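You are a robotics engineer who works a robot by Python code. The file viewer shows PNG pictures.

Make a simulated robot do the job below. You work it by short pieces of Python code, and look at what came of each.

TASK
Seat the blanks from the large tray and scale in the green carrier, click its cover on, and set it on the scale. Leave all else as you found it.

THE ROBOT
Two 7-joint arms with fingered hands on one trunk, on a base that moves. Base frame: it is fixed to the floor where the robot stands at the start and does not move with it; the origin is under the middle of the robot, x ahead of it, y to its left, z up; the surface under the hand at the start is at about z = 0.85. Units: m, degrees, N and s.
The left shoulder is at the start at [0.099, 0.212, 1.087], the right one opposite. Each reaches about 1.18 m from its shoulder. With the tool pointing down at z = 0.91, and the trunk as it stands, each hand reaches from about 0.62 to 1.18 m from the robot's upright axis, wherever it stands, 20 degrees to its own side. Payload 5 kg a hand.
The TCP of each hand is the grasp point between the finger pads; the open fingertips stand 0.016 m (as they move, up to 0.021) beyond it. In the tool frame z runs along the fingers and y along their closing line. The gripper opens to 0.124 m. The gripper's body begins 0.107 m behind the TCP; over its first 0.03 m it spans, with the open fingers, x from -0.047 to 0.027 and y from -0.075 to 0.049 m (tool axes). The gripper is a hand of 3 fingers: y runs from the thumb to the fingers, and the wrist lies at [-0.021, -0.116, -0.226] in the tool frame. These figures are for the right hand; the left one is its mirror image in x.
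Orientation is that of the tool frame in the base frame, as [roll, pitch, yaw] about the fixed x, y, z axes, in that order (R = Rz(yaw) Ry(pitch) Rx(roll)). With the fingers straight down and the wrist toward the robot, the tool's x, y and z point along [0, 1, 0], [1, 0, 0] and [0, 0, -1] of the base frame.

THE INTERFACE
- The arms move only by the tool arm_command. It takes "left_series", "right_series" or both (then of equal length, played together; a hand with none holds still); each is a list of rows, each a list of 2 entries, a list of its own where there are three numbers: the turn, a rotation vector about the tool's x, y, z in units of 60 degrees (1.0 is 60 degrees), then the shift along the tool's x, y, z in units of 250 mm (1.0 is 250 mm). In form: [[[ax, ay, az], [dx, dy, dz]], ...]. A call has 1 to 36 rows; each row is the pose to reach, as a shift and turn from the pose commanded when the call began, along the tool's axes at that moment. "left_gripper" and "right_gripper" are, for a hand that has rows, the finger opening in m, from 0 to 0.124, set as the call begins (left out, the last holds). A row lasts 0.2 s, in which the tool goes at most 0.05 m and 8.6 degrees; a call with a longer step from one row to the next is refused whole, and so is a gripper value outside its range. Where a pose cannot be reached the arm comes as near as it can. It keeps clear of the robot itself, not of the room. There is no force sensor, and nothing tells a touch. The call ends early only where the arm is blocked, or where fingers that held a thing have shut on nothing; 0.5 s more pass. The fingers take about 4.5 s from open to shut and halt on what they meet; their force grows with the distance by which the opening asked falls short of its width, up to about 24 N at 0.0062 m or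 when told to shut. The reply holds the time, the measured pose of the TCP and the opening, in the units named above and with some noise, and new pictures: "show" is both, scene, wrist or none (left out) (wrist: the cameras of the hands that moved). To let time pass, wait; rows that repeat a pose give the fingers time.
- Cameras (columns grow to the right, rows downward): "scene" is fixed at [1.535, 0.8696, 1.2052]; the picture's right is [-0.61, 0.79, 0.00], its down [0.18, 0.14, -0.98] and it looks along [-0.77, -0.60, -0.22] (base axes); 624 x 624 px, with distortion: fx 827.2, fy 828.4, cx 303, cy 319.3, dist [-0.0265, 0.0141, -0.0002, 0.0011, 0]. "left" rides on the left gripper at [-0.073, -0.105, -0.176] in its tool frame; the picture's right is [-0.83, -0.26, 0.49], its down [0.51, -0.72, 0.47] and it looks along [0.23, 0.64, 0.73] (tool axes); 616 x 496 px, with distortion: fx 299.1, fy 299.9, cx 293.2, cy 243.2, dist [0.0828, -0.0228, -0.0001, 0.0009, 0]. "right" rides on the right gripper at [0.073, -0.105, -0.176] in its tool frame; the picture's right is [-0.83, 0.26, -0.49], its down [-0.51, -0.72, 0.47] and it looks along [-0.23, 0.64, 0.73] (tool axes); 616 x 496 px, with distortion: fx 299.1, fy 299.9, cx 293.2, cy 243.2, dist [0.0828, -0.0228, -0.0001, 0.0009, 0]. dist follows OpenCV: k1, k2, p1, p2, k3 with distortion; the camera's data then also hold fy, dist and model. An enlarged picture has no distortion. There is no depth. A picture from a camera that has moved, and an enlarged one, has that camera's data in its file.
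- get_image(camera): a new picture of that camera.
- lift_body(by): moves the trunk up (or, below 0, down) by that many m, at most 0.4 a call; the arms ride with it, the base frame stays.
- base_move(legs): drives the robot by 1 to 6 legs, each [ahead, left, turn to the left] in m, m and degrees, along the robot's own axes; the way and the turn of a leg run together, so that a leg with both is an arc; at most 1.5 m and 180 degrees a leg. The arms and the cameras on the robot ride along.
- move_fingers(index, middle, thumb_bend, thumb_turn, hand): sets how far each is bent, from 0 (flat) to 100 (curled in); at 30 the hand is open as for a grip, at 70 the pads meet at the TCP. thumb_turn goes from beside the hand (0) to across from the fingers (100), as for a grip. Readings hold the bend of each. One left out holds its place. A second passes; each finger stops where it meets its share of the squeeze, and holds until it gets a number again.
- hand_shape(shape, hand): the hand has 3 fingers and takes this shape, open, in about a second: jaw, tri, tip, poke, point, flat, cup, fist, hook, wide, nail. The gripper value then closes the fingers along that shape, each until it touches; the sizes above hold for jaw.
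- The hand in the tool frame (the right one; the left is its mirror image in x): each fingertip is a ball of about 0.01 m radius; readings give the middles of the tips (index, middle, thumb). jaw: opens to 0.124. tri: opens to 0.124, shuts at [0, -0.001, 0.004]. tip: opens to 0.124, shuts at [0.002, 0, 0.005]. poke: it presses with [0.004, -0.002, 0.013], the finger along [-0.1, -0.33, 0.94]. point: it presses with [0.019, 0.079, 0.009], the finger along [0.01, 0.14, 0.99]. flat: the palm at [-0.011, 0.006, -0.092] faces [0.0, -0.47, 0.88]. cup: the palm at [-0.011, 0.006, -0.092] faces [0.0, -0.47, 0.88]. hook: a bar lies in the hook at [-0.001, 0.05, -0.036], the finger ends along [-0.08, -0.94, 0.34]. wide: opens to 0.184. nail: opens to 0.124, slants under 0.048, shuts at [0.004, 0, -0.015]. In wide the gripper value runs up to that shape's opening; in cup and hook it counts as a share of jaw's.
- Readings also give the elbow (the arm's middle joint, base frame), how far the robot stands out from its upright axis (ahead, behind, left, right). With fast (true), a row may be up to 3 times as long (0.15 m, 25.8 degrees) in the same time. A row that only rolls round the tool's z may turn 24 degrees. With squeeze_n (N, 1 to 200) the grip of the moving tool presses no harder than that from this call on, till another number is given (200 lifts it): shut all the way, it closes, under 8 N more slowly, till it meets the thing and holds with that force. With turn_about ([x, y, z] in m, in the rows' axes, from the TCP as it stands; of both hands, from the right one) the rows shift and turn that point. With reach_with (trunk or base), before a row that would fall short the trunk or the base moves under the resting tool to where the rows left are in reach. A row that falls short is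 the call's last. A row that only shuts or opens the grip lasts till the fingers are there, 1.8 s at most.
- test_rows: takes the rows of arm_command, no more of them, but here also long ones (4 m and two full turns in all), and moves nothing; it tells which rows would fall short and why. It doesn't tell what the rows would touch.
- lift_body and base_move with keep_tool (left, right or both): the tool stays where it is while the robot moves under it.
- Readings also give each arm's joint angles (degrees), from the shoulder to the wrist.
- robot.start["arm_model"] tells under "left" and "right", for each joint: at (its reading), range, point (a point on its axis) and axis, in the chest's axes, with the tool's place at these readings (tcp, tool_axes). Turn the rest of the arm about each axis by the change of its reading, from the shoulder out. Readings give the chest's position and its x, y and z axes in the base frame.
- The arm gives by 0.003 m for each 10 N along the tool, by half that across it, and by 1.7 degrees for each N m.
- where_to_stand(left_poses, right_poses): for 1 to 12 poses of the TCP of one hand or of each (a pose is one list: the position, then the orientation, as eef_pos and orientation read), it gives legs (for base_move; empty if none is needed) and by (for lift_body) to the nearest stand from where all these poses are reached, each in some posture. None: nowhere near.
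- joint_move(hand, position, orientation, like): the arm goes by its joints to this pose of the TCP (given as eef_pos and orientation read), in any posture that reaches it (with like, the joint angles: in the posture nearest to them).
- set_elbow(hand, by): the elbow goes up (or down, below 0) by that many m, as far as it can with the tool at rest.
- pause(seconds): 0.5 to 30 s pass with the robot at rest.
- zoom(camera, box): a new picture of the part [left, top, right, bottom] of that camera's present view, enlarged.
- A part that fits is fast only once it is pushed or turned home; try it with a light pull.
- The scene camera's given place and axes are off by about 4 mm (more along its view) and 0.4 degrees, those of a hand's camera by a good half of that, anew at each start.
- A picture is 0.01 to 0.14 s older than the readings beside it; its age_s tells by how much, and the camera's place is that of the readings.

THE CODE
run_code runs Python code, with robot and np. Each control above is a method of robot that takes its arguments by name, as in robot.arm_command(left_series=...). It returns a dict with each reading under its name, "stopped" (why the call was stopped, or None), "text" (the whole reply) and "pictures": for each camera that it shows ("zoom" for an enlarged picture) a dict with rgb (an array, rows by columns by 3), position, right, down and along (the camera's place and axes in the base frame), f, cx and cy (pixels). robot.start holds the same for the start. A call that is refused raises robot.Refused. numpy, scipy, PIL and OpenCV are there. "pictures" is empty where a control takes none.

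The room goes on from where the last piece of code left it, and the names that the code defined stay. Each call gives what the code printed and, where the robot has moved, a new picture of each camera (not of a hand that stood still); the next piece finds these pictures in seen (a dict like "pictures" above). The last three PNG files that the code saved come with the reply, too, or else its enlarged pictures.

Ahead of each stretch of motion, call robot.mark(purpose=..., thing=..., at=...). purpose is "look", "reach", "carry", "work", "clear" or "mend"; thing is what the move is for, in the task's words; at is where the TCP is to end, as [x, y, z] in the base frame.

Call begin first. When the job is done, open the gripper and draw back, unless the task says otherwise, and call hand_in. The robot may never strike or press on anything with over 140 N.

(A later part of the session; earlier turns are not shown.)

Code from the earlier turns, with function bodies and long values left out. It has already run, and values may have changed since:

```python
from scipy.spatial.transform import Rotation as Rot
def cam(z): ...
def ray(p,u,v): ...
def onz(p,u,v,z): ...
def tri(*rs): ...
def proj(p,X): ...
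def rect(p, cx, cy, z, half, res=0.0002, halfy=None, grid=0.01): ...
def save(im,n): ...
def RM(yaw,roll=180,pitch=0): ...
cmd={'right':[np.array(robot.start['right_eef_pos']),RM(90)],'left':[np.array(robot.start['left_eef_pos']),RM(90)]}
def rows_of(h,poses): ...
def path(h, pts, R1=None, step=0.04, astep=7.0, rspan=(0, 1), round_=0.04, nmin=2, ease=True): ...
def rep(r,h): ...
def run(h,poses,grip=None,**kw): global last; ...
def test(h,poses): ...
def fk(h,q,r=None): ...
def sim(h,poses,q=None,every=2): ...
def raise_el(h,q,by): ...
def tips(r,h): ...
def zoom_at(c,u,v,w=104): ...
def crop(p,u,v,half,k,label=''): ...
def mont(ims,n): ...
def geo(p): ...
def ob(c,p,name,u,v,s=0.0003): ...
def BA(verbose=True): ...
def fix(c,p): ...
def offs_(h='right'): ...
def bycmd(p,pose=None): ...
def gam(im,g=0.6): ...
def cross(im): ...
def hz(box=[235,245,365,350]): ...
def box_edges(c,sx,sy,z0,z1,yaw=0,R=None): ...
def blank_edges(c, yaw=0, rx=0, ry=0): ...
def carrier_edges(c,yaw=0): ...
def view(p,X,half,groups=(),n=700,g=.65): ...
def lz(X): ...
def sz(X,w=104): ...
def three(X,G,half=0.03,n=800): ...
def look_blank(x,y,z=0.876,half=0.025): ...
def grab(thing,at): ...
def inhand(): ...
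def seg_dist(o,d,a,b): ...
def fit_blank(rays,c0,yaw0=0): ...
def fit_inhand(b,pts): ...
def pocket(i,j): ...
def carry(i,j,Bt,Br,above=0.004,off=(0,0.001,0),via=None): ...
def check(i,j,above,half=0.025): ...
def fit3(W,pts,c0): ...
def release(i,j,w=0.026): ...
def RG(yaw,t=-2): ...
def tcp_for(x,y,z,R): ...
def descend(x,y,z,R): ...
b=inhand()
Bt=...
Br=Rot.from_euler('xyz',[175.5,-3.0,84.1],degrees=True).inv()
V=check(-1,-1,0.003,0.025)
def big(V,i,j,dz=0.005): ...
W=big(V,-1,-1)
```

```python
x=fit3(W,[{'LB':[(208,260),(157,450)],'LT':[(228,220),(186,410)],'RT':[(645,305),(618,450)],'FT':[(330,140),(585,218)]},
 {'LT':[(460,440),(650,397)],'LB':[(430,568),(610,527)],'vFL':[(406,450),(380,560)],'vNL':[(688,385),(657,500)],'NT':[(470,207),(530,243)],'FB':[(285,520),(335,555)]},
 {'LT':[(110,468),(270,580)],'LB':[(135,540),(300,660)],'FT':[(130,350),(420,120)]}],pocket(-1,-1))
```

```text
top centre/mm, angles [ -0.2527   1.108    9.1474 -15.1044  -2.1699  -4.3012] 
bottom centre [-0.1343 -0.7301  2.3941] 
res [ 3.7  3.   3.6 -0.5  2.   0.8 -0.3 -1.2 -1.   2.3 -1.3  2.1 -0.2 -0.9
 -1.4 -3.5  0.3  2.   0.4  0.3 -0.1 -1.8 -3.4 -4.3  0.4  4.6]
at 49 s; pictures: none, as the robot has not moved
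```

```python
def correct(x,i,j,zb=0.0,keep=(0,0,0),off=(0,0),n=3):
    p,R=cmd['right'];Rb=Rot.from_euler('xyz',x[3:],degrees=True)
    cb=pocket(i,j)+(x[:3]+Rb.apply([0,0,-7]))/1000
    goal=pocket(i,j)+[off[0],off[1],zb];rv=(Rot.from_euler('xyz',keep,degrees=True)*Rb.inv()).as_rotvec();ps=[]
    for k in range(1,n+2):
        s=min(1,k/n);D=Rot.from_rotvec(rv*s);c=cb+(goal-cb)*np.array([s,s,(k/(n+1))**2])
        ps.append((c+D.apply(p-cb),D*R))
    return run('right',ps)
correct(x,-1,-1,zb=0.0,keep=(-3,-1,0),off=(0,0.0002))
V=check(-1,-1,0.0,0.025)
```

```text
t 49.7 stopped None | pos [0.7829, 0.1764, 0.8658] cmd [0.7804 0.1777 0.8634] ori [176.9, -15.1, 88.4] w 0.01
  tips [[0.005, 0.0136, -0.0149], [-0.0131, -0.0039, -0.0689], [0.003, -0.0198, -0.0162]] bend [74.0, 100.0, 50.0, 100.0] 
  q [117.2, 18.2, -81.3, 101.9, -136.3, 80.5, -89.5] elbow [0.5595, -0.3271, 1.0193] chest [0.0832, -0.0005, 1.0981] base [-0.0018, 0.0024, -0.0]
at 50 s; pictures: scene, right, r1.png, r2.png, r3.png
```

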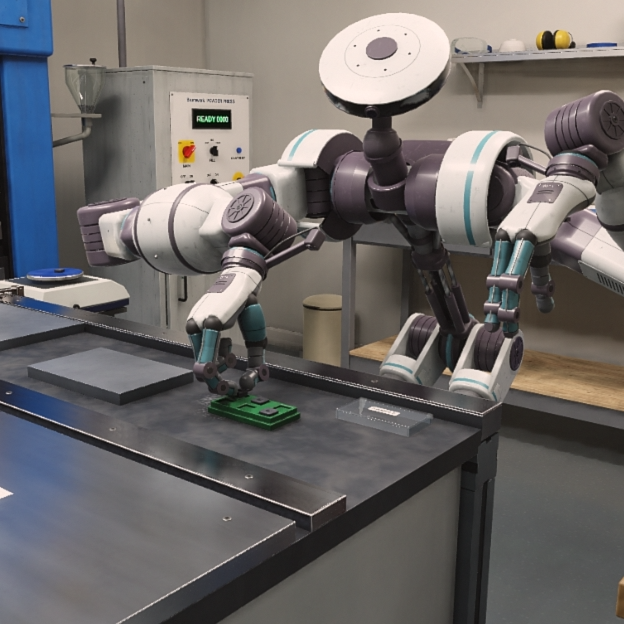

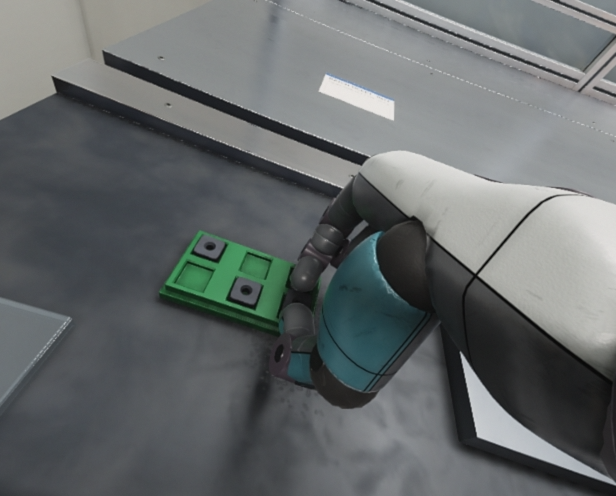

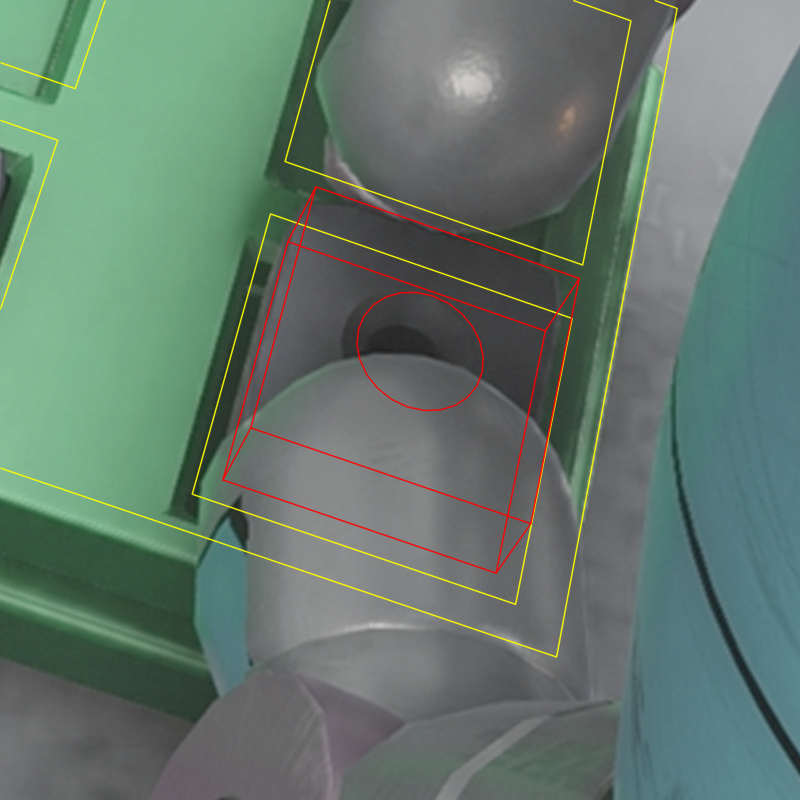

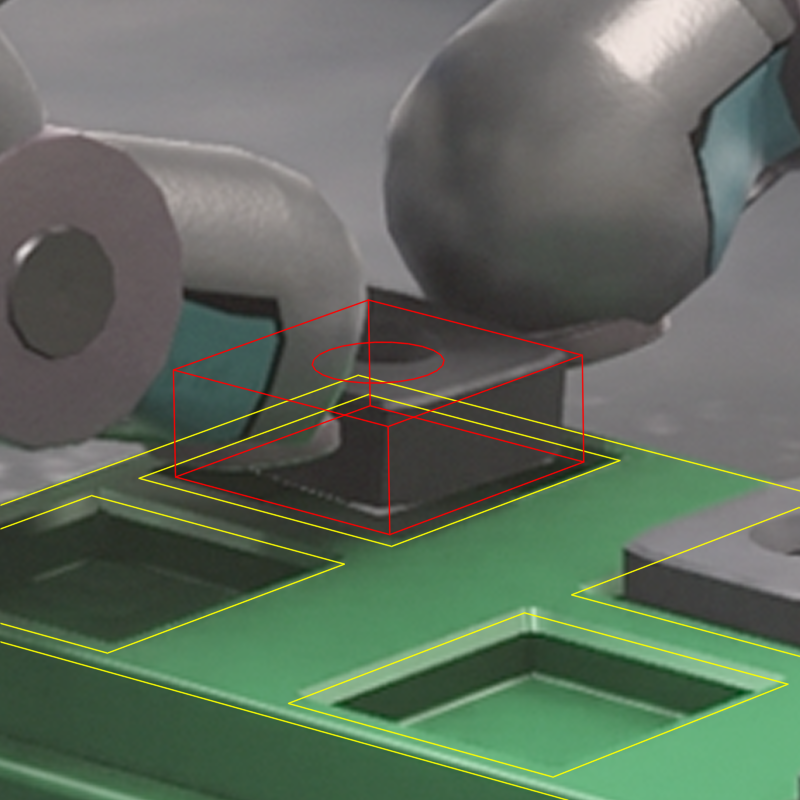

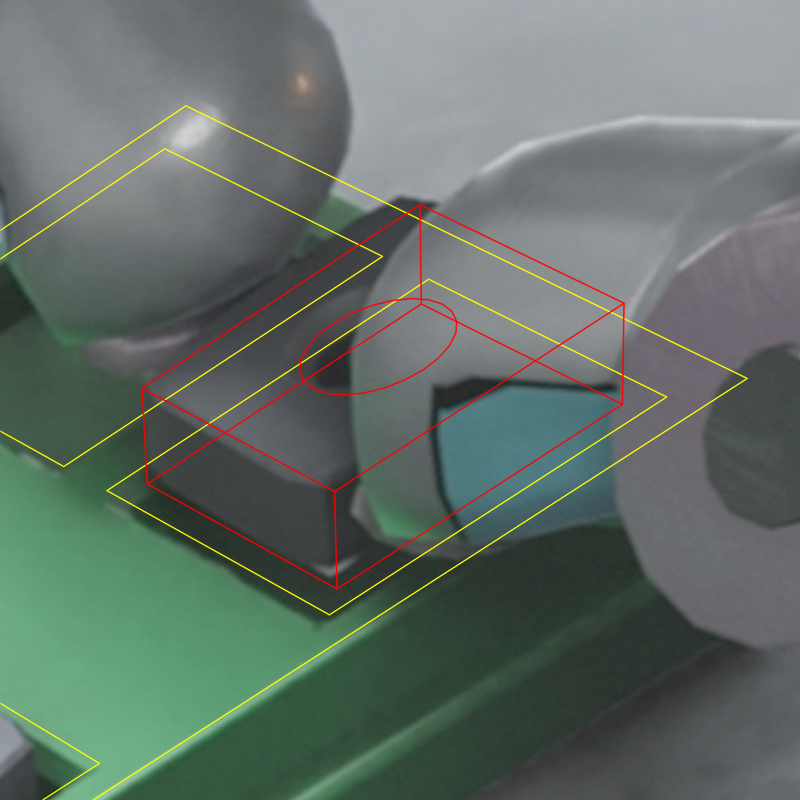

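```python
p,R=cmd['right']
r=run('right',[(p+[-0.0004,0.0002,-0.0016],R)])
V=check(-1,-1,-0.001,0.025)
```

```text
t 50.2 stopped None | pos [0.7803, 0.1762, 0.8634] cmd [0.78   0.1779 0.8618] ori [176.9, -15.1, 88.4] w 0.01
  tips [[0.005, 0.0136, -0.0149], [-0.0131, -0.0039, -0.0689], [0.003, -0.0198, -0.0162]] bend [74.0, 100.0, 50.0, 100.0] 
  q [117.0, 18.3, -81.4, 102.1, -136.5, 80.4, -89.4] elbow [0.5603, -0.328, 1.0165] chest [0.0832, -0.0001, 1.098] base [-0.0018, 0.0024, -0.0]
at 50 s; pictures: scene, r1.png, r2.png, r3.png
```

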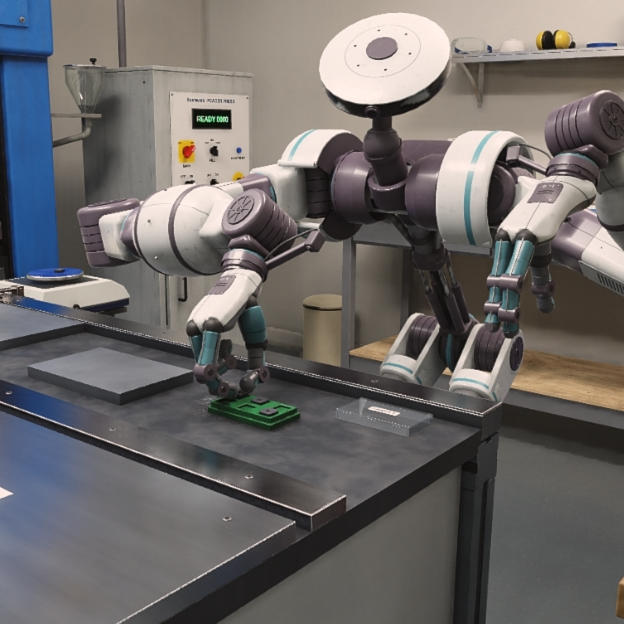

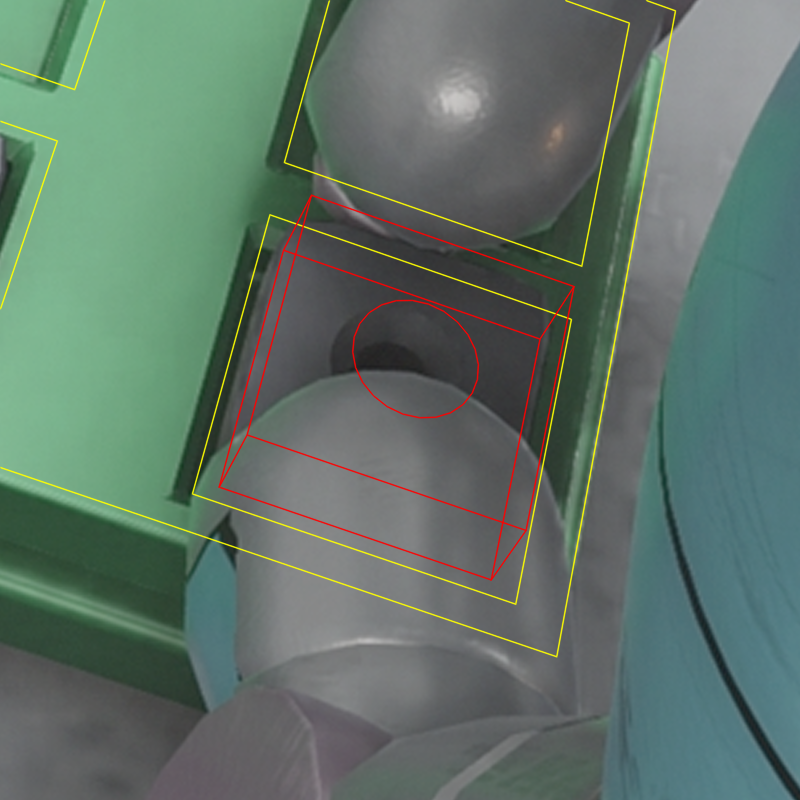

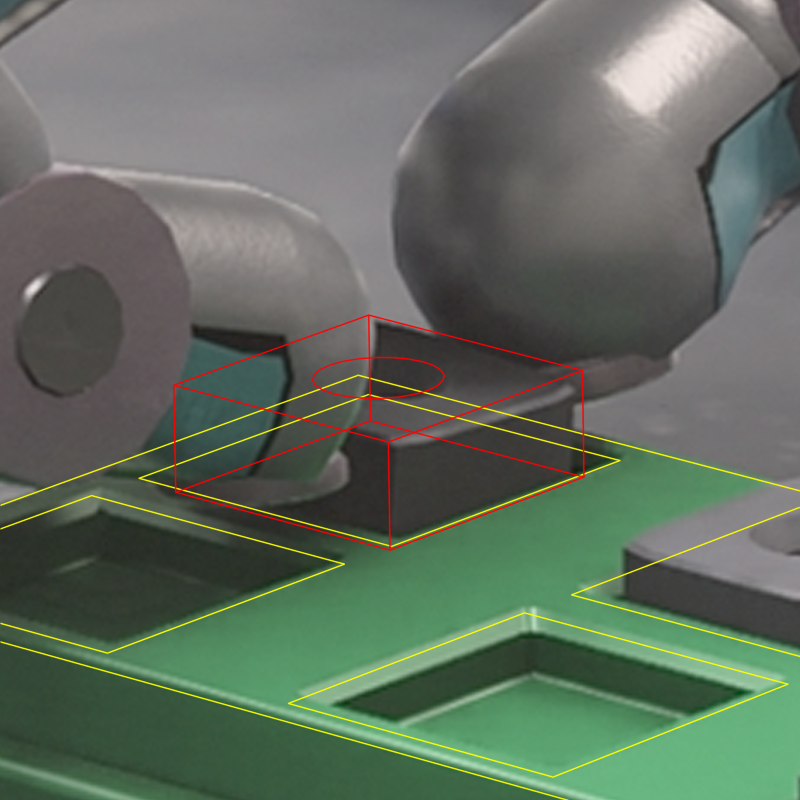

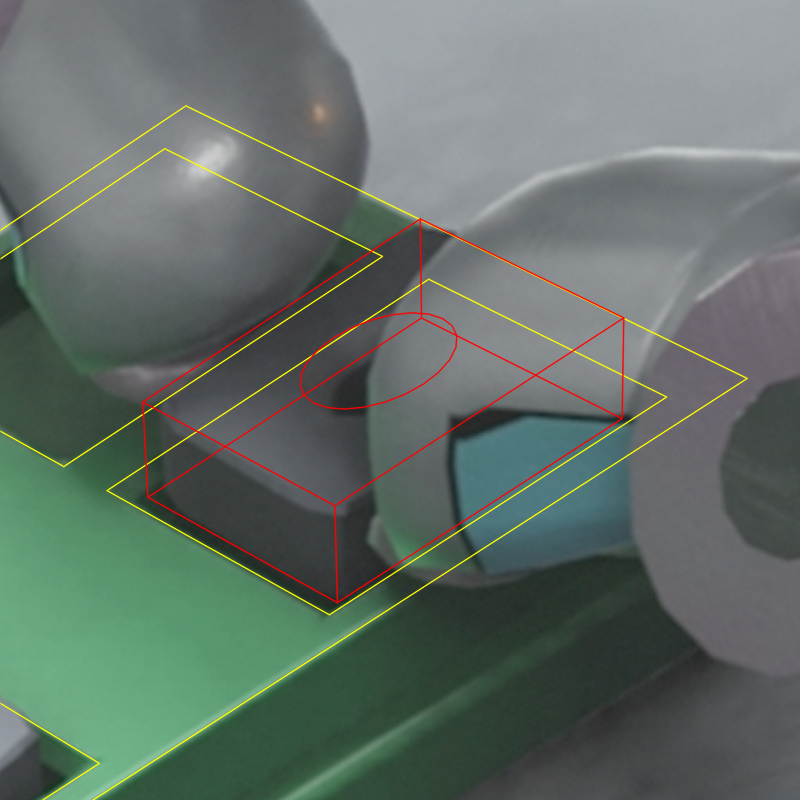

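```python
V=release(-1,-1)
for yaw,xy in ((95.3,(0.7732,-0.561)),(96,(0.786,-0.529)),(6,(0.786,-0.529)),(5.3,(0.7732,-0.561))):
    Rg=RG(yaw,0);tgt=tcp_for(*xy,0.877,Rg);p=cmd['right'][0]
    ps=path('right',[p+[0,0,0.04],tgt+[0,0.02,0.03],tgt],Rg,step=0.04,rspan=(0.05,0.95),round_=0.05)
    sim('right',ps,every=80)
```

```text
t 51.4 stopped None | pos [0.7802, 0.1763, 0.8635] cmd [0.78   0.1779 0.8618] ori [176.9, -15.2, 88.3] w 0.0268
  tips [[0.0035, 0.0226, -0.0152], [-0.0137, -0.0052, -0.0584], [0.0028, -0.0241, -0.0153]] bend [72.0, 94.0, 50.0, 100.0] 
  q [117.0, 18.3, -81.4, 102.1, -136.4, 80.4, -89.4] elbow [0.5603, -0.328, 1.0165] chest [0.0831, 0.0, 1.0981] base [-0.0018, 0.0024, -0.0]
[0.78   0.1779 0.8694] elbow [ 0.5604 -0.3266  1.0207] q [ 117.   18.  -81.  102. -136.   81.  -90.]
[ 0.7749 -0.5635  0.877 ] elbow [ 0.2266 -0.674   1.0719] q [ 116.   79.  -76.   94.  -99.   58. -169.]
[0.78   0.1779 0.8695] elbow [ 0.5604 -0.3266  1.0208] q [ 117.   18.  -81.  102. -136.   81.  -90.]
[ 0.7878 -0.5314  0.877 ] elbow [ 0.2453 -0.6683  1.0693] q [ 116.   76.  -76.   95. -101.   58. -166.]
[0.78   0.1779 0.8695] elbow [ 0.5604 -0.3266  1.0208] q [ 117.   18.  -81.  102. -136.   81.  -90.]
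[ 0.7836 -0.5308  0.877 ] elbow [ 0.3562 -0.616   1.0602] q [ 119.   62.  -78.   94. -128.  110.  -73.]
[0.78   0.1779 0.8694] elbow [ 0.5604 -0.3266  1.0207] q [ 117.   18.  -81.  102. -136.   81.  -90.]
[ 0.7707 -0.5627  0.877 ] elbow [ 0.3355 -0.6285  1.062 ] q [ 118.   65.  -78.   94. -129.  108.  -74.]
at 51 s; pictures: scene, right, r1.png, r2.png, r3.png
```

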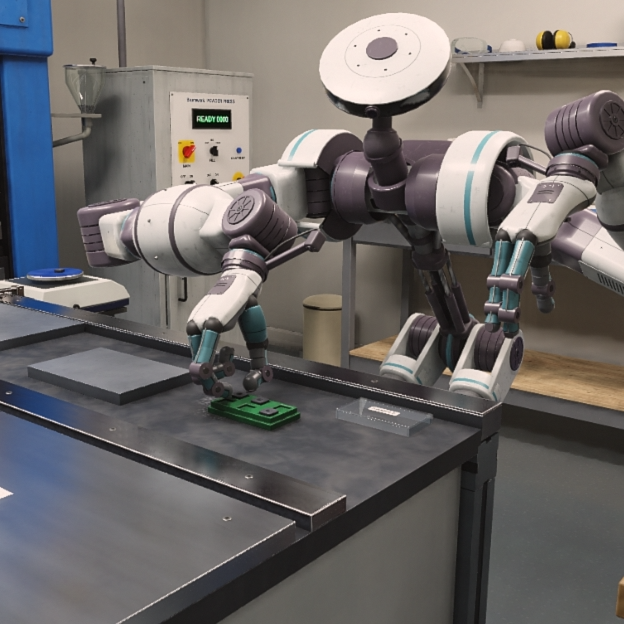

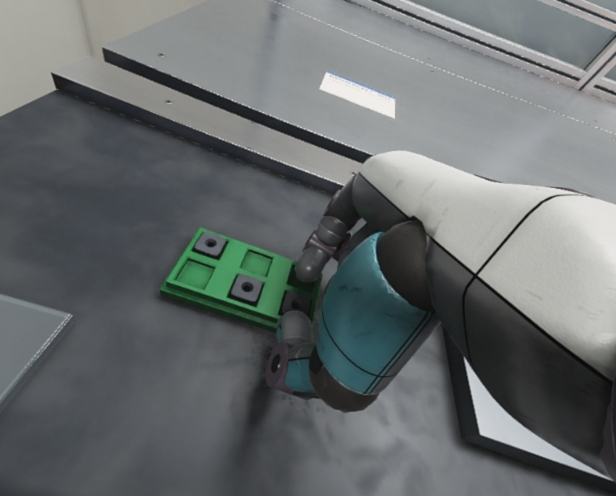

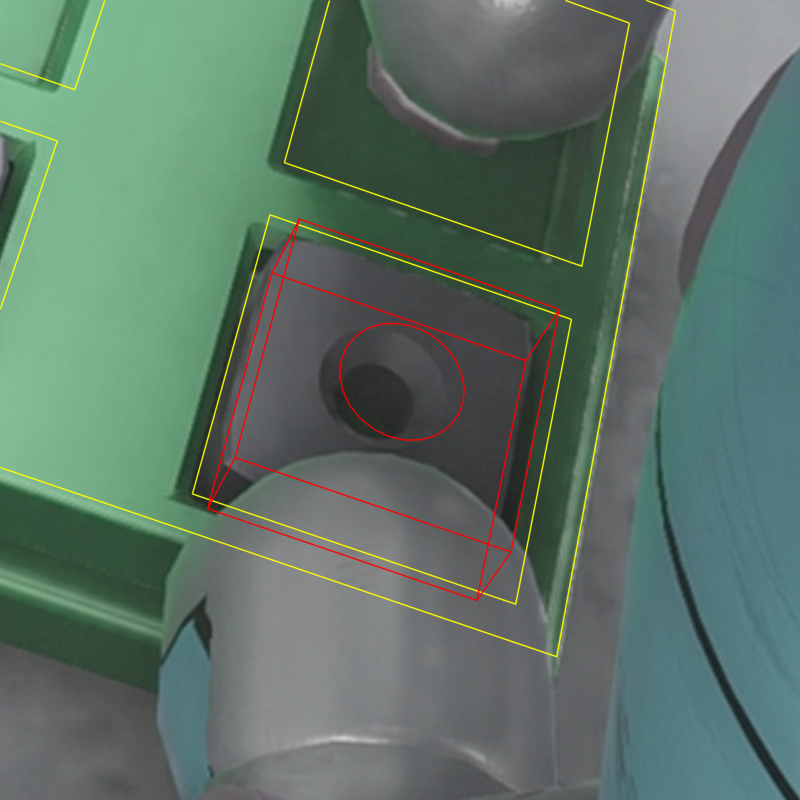

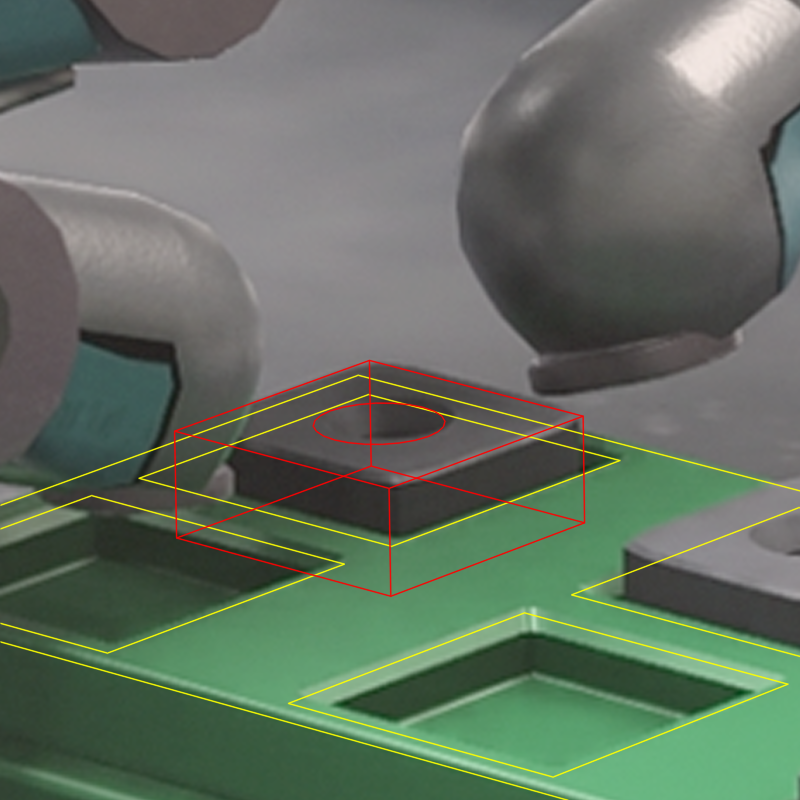

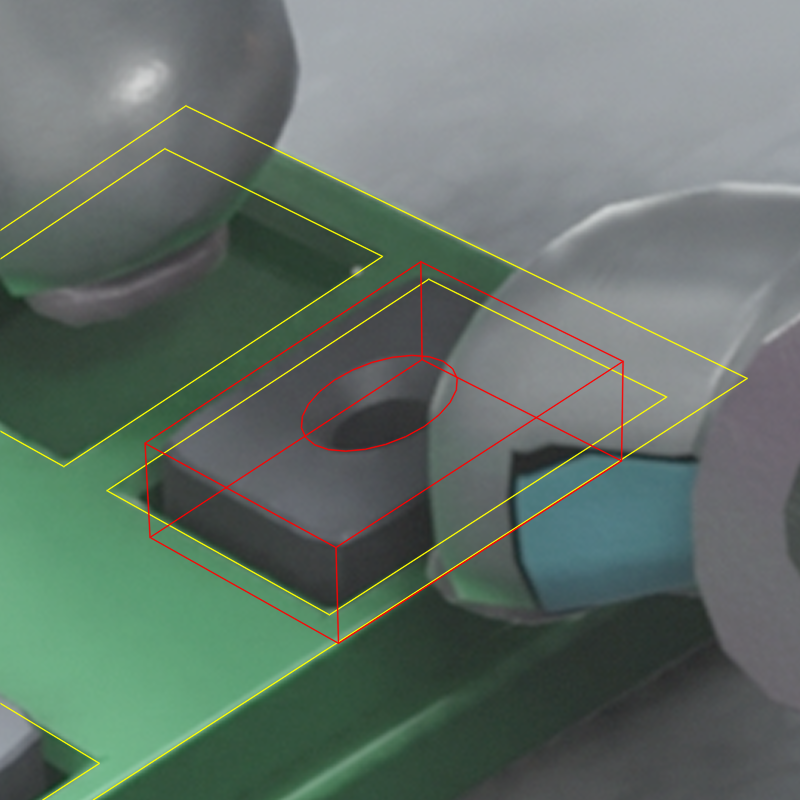

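```python
MID=np.array([0.0015,-0.0005,-0.010])
Rg=RG(96.5,0);tgt=tcp_for(0.784,-0.5275,0.877,Rg);p=cmd['right'][0]
ps=path('right',[p+[0,0,0.04],tgt+[0,0.02,0.03],tgt],Rg,step=0.04,rspan=(0.05,0.95),round_=0.05)
t_=test('right',ps+[(tgt-[0,0,0.017],RG(98.5,0))])
if 'every row' in t_['text']:
    robot.mark(purpose='reach',thing='fourth blank on the large tray',at=[float(tgt[0]),float(tgt[1]),0.861])
    r=run('right',ps,grip=0.030)
    b=look_blank(0.784,-0.5275)
    F4=fix('right',bycmd(robot.get_image(camera='right')))
    save(rect(F4,0.8,-0.5,0.872,0.22,0.0006,0.25,grid=0.05),'r2.png')
```

```text
every row is in reach
right fingertips at the last pose, as now bent (base frame): [[0.808, -0.523, 0.875], [0.782, -0.543, 0.918], [0.761, -0.53, 0.876]]
t 56.1 stopped None | pos [0.7859, -0.53, 0.8752] cmd [ 0.7847 -0.5289  0.877 ] ori [-179.9, 0.0, 96.5] w 0.0302
  tips [[0.0041, 0.025, -0.0145], [-0.0135, -0.0044, -0.0571], [0.0031, -0.0262, -0.0161]] bend [71.0, 93.0, 50.0, 100.0] 
  q [114.0, 76.3, -73.5, 95.1, -100.6, 58.9, -166.4] elbow [0.2457, -0.6677, 1.0674] chest [0.0828, -0.0004, 1.0992] base [-0.0018, 0.0024, -0.0]
at 56 s; pictures: scene, right, r1.png, r2.png
```

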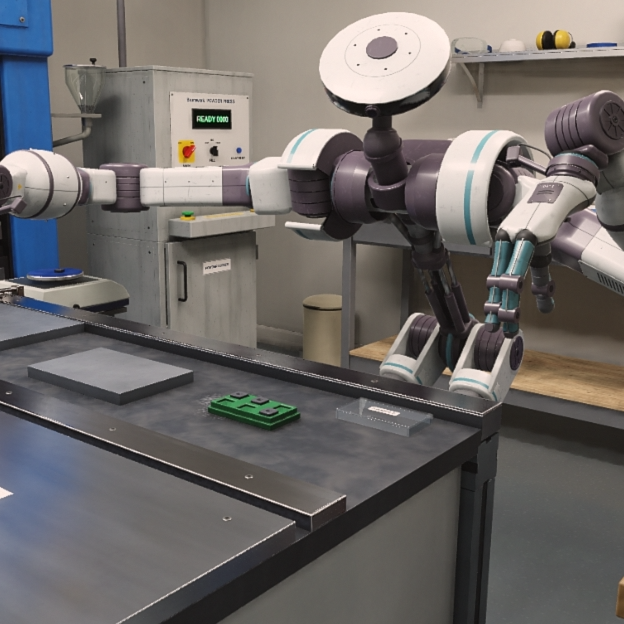

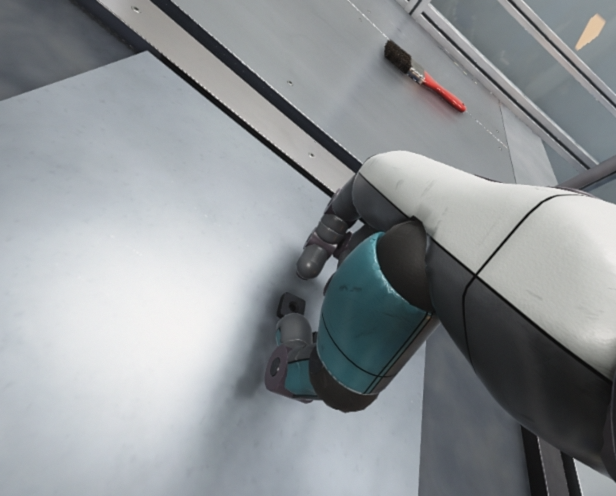

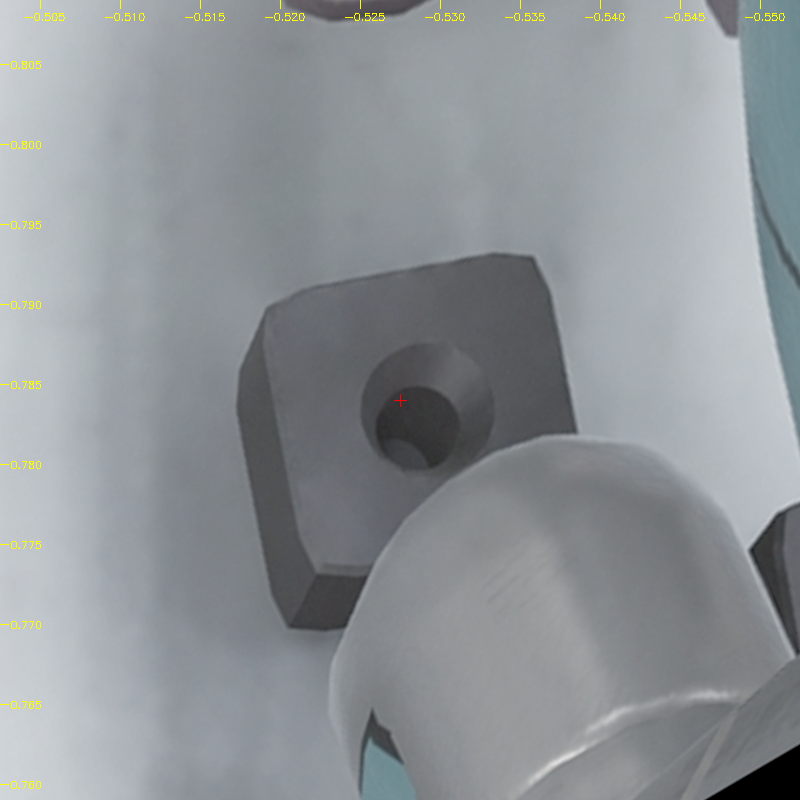

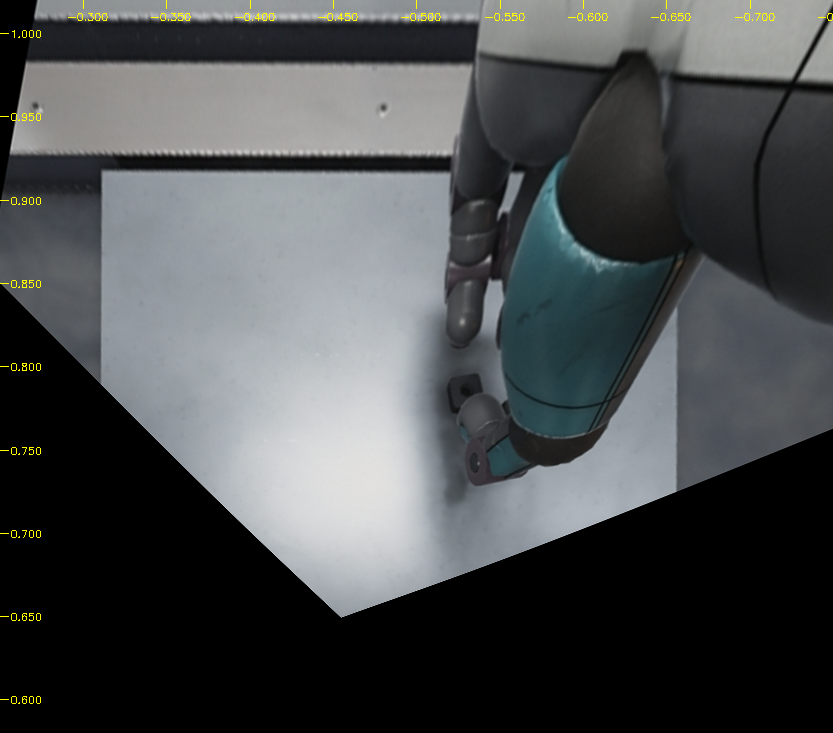

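```python
descend(0.7835,-0.5292,0.8606,RG(97.5,0))
b=look_blank(0.7835,-0.5292)
```

```text
t 57.0 stopped None | pos [0.7857, -0.5325, 0.863] cmd [ 0.7842 -0.5306  0.8606] ori [-180.0, 0.1, 97.5] w 0.0309
  tips [[0.0049, 0.0248, -0.0155], [-0.0135, -0.0044, -0.0571], [0.0031, -0.0262, -0.0161]] bend [71.0, 93.0, 50.0, 100.0] 
  q [112.6, 76.5, -73.7, 94.9, -100.4, 57.1, -167.6] elbow [0.2424, -0.6695, 1.0652] chest [0.0825, -0.0001, 1.0983] base [-0.0018, 0.0024, -0.0]
at 57 s; pictures: scene, right, r1.png
```

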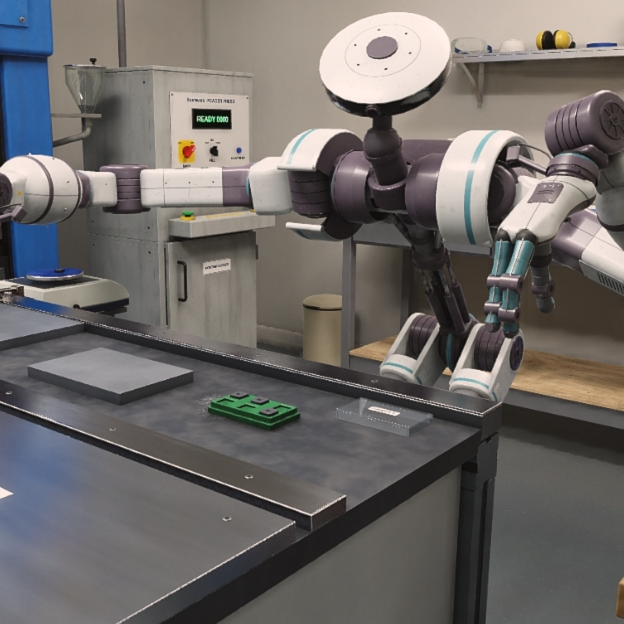

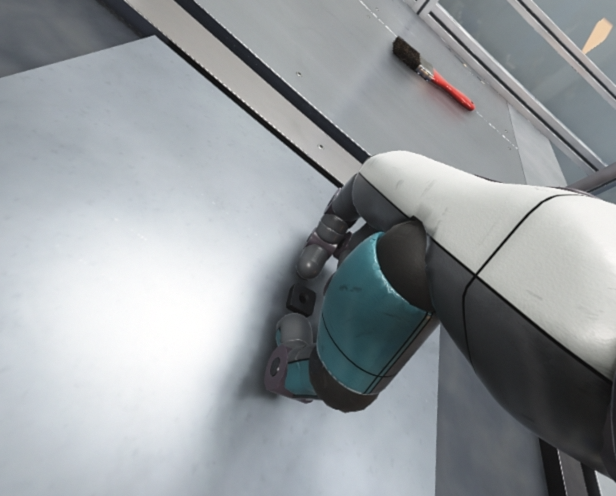

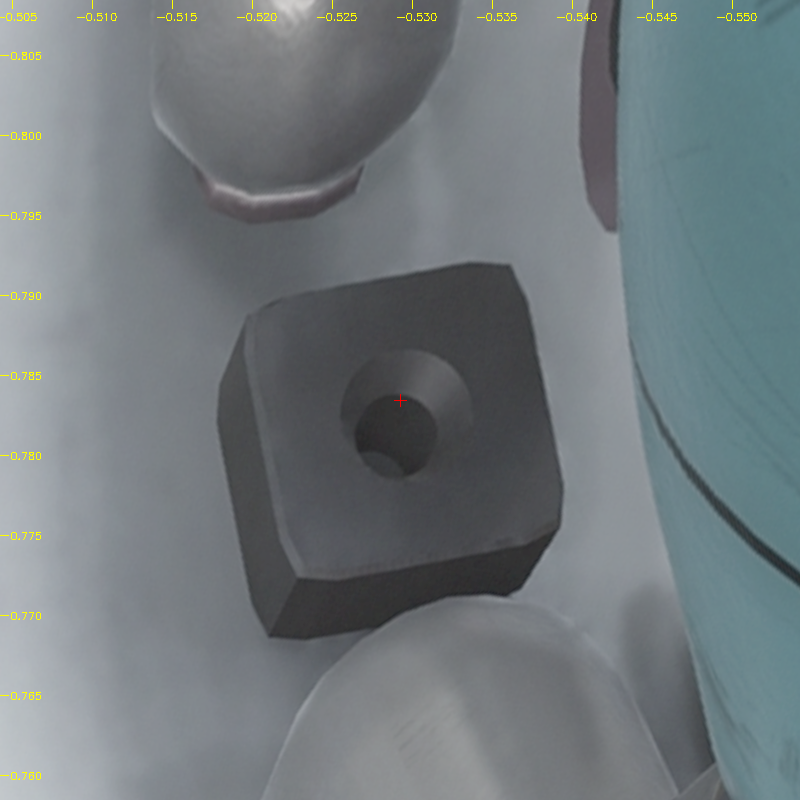

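```python
grab('fourth blank to the green carrier',[0.805,0.212,0.862])
b=inhand()
```

```text
t 58.7 stopped None | pos [0.7857, -0.5324, 0.8632] cmd [ 0.7842 -0.5306  0.8606] ori [-180.0, 0.0, 97.5] w 0.012
  tips [[0.0055, 0.0135, -0.0142], [-0.0131, -0.0039, -0.0647], [0.003, -0.0191, -0.0154]] bend [74.0, 97.0, 50.0, 100.0] 
  q [112.6, 76.5, -73.7, 94.9, -100.3, 57.1, -167.6] elbow [0.2424, -0.6695, 1.0652] chest [0.0826, -0.0002, 1.0983] base [-0.0018, 0.0024, -0.0]
t 60.0 stopped None | pos [0.7852, -0.5334, 0.8812] cmd [ 0.7842 -0.5306  0.8806] ori [-179.9, 0.1, 97.5] w 0.0116
  tips [[0.0059, 0.014, -0.0144], [-0.0125, -0.0035, -0.0684], [0.003, -0.0191, -0.0154]] bend [74.0, 99.0, 50.0, 100.0] 
  q [115.9, 76.5, -75.2, 94.8, -99.3, 58.8, -167.9] elbow [0.2448, -0.6704, 1.0692] chest [0.0829, -0.0004, 1.0984] base [-0.0018, 0.0024, -0.0]
centre of picture [-0.003   0.0016  0.0135]
at 60 s; pictures: scene, right, r1.png
```

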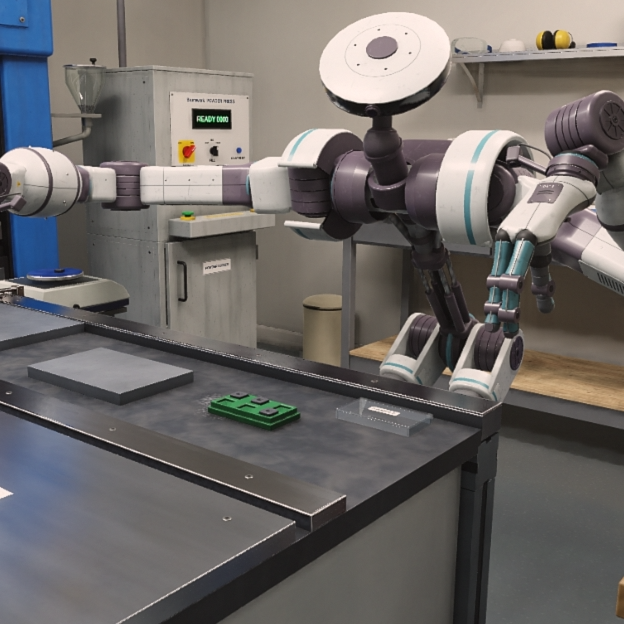

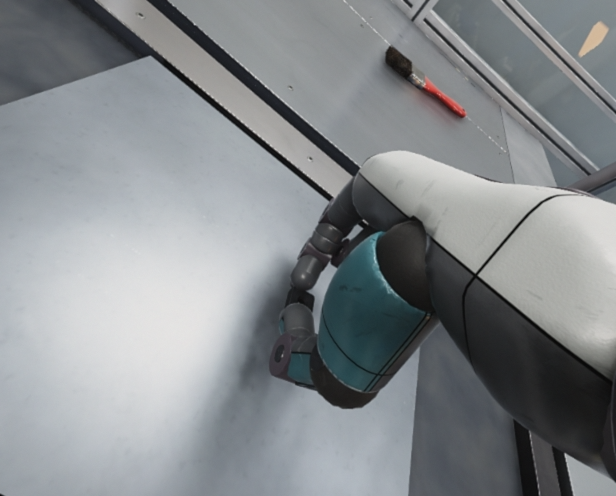

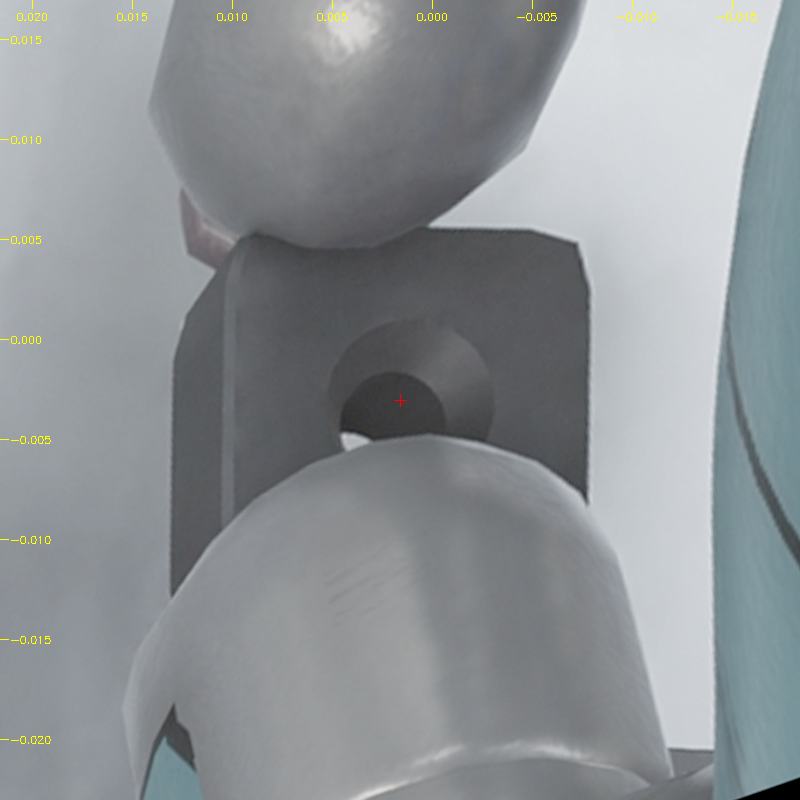

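```python
Bt,Br=fit_inhand(b,{'LB':[(174,365),(171,590)],'LT':[(226,290),(222,520)],'RT':[(591,295),(588,490)],'FT':[(430,227),(530,229)],'C':[(328,400),(411,318),(495,402),(352,343),(470,343)]})
print(Bt,Br.inv().as_euler('xyz',degrees=True))
Br=RM(85.1).inv()
carry(1,0,Bt,Br,above=0.0055,off=(-0.0003,0.001,0))
V=check(1,0,0.005,0.025)
```

```text
fit [-3.3055  1.3192 13.9477 -1.2746  1.188  -1.4928] res [ 1.1  0.6  0.3  0.3 -0.4 -0.3 -0.1  0.3 -0.4  0.3  0.8 -0.3  0.1  0.9
 -0.1  0.3]
[ 0.001  -0.0034 -0.0139] [178.9087  -1.3583  85.7925]
t 65.2 stopped None | pos [0.8054, 0.2113, 0.8654] cmd [0.8048 0.2126 0.866 ] ori [180.0, -0.1, 85.1] w 0.0116
  tips [[0.0059, 0.014, -0.0144], [-0.0125, -0.0035, -0.0684], [0.003, -0.0191, -0.0154]] bend [74.0, 100.0, 50.0, 100.0] 
  q [122.0, 6.3, -84.2, 86.7, -131.4, 90.9, -97.0] elbow [0.5761, -0.2321, 1.0562] chest [0.0828, -0.0003, 1.0982] base [-0.0018, 0.0024, -0.0]
at 65 s; pictures: scene, right, r1.png, r2.png, r3.png
```

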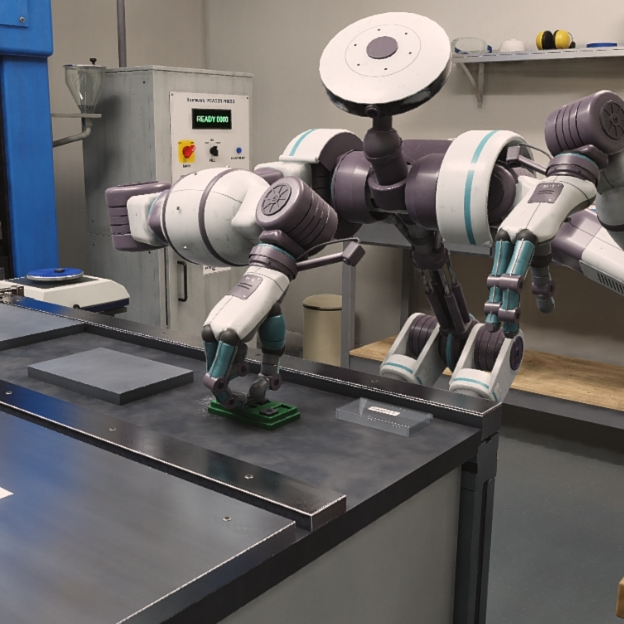

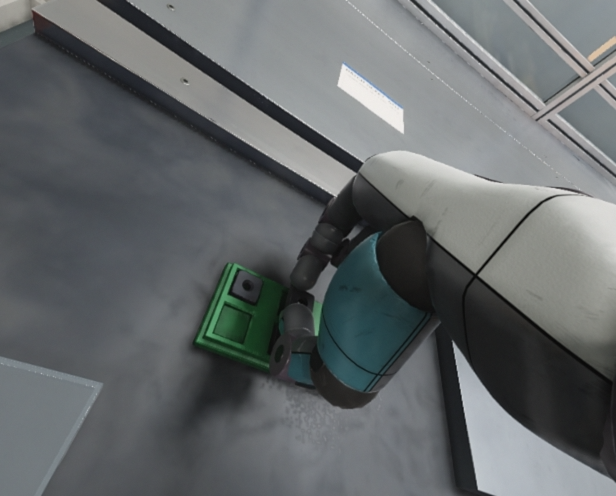

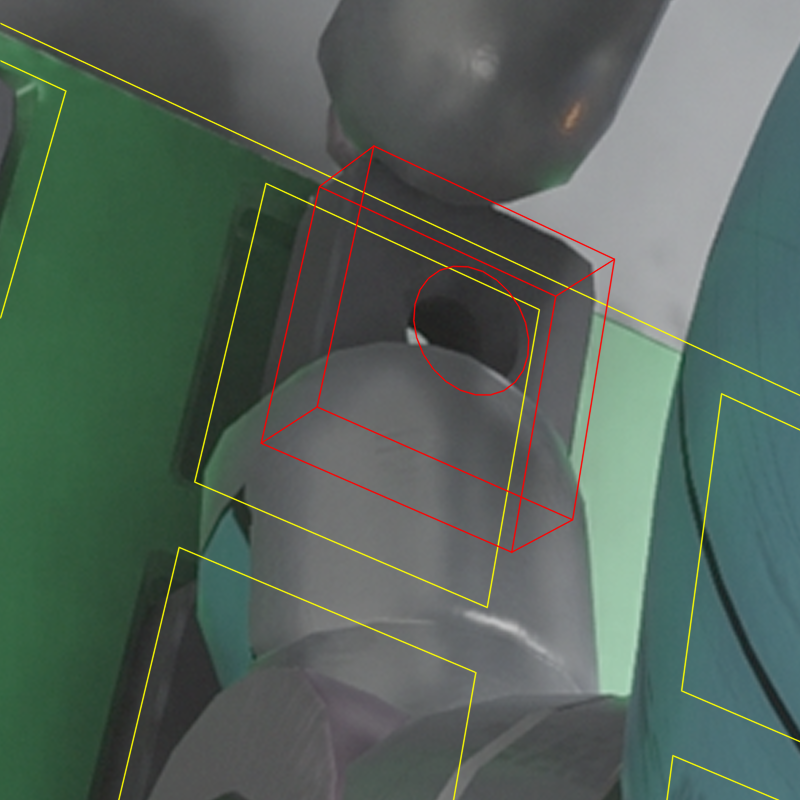

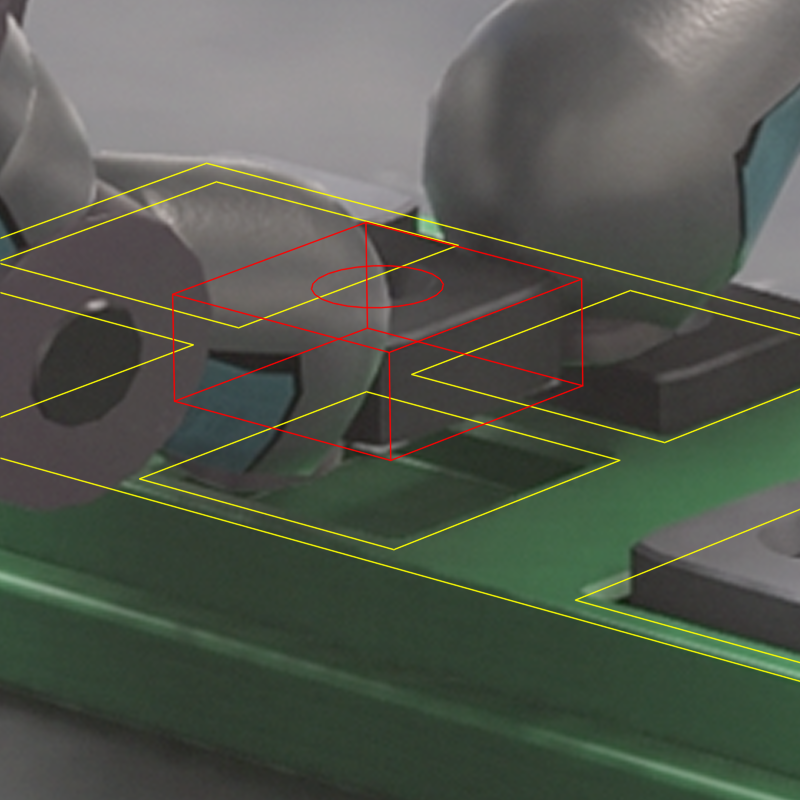

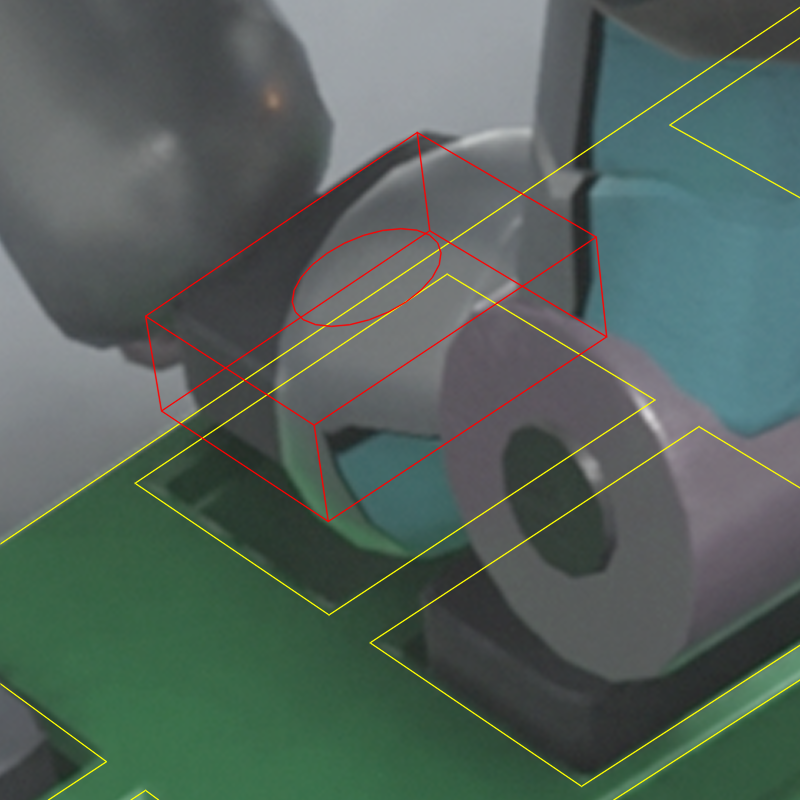

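```python
correct(np.array([0.3,-0.8,12.0,0,0,0]),1,0,zb=0.002,keep=(0,3,0),n=2)
V=check(1,0,0.002,0.025)
```

```text
t 66.0 stopped None | pos [0.8056, 0.2119, 0.8629] cmd [0.8041 0.2134 0.8628] ori [-177.2, 0.1, 85.1] w 0.0116
  tips [[0.0059, 0.014, -0.0144], [-0.0125, -0.0035, -0.0684], [0.003, -0.0191, -0.0154]] bend [74.0, 100.0, 50.0, 100.0] 
  q [121.7, 5.7, -83.5, 84.8, -128.9, 91.1, -98.6] elbow [0.5777, -0.2271, 1.0534] chest [0.0828, -0.0003, 1.0982] base [-0.0018, 0.0024, -0.0]
at 66 s; pictures: scene, right, r1.png, r2.png, r3.png
```

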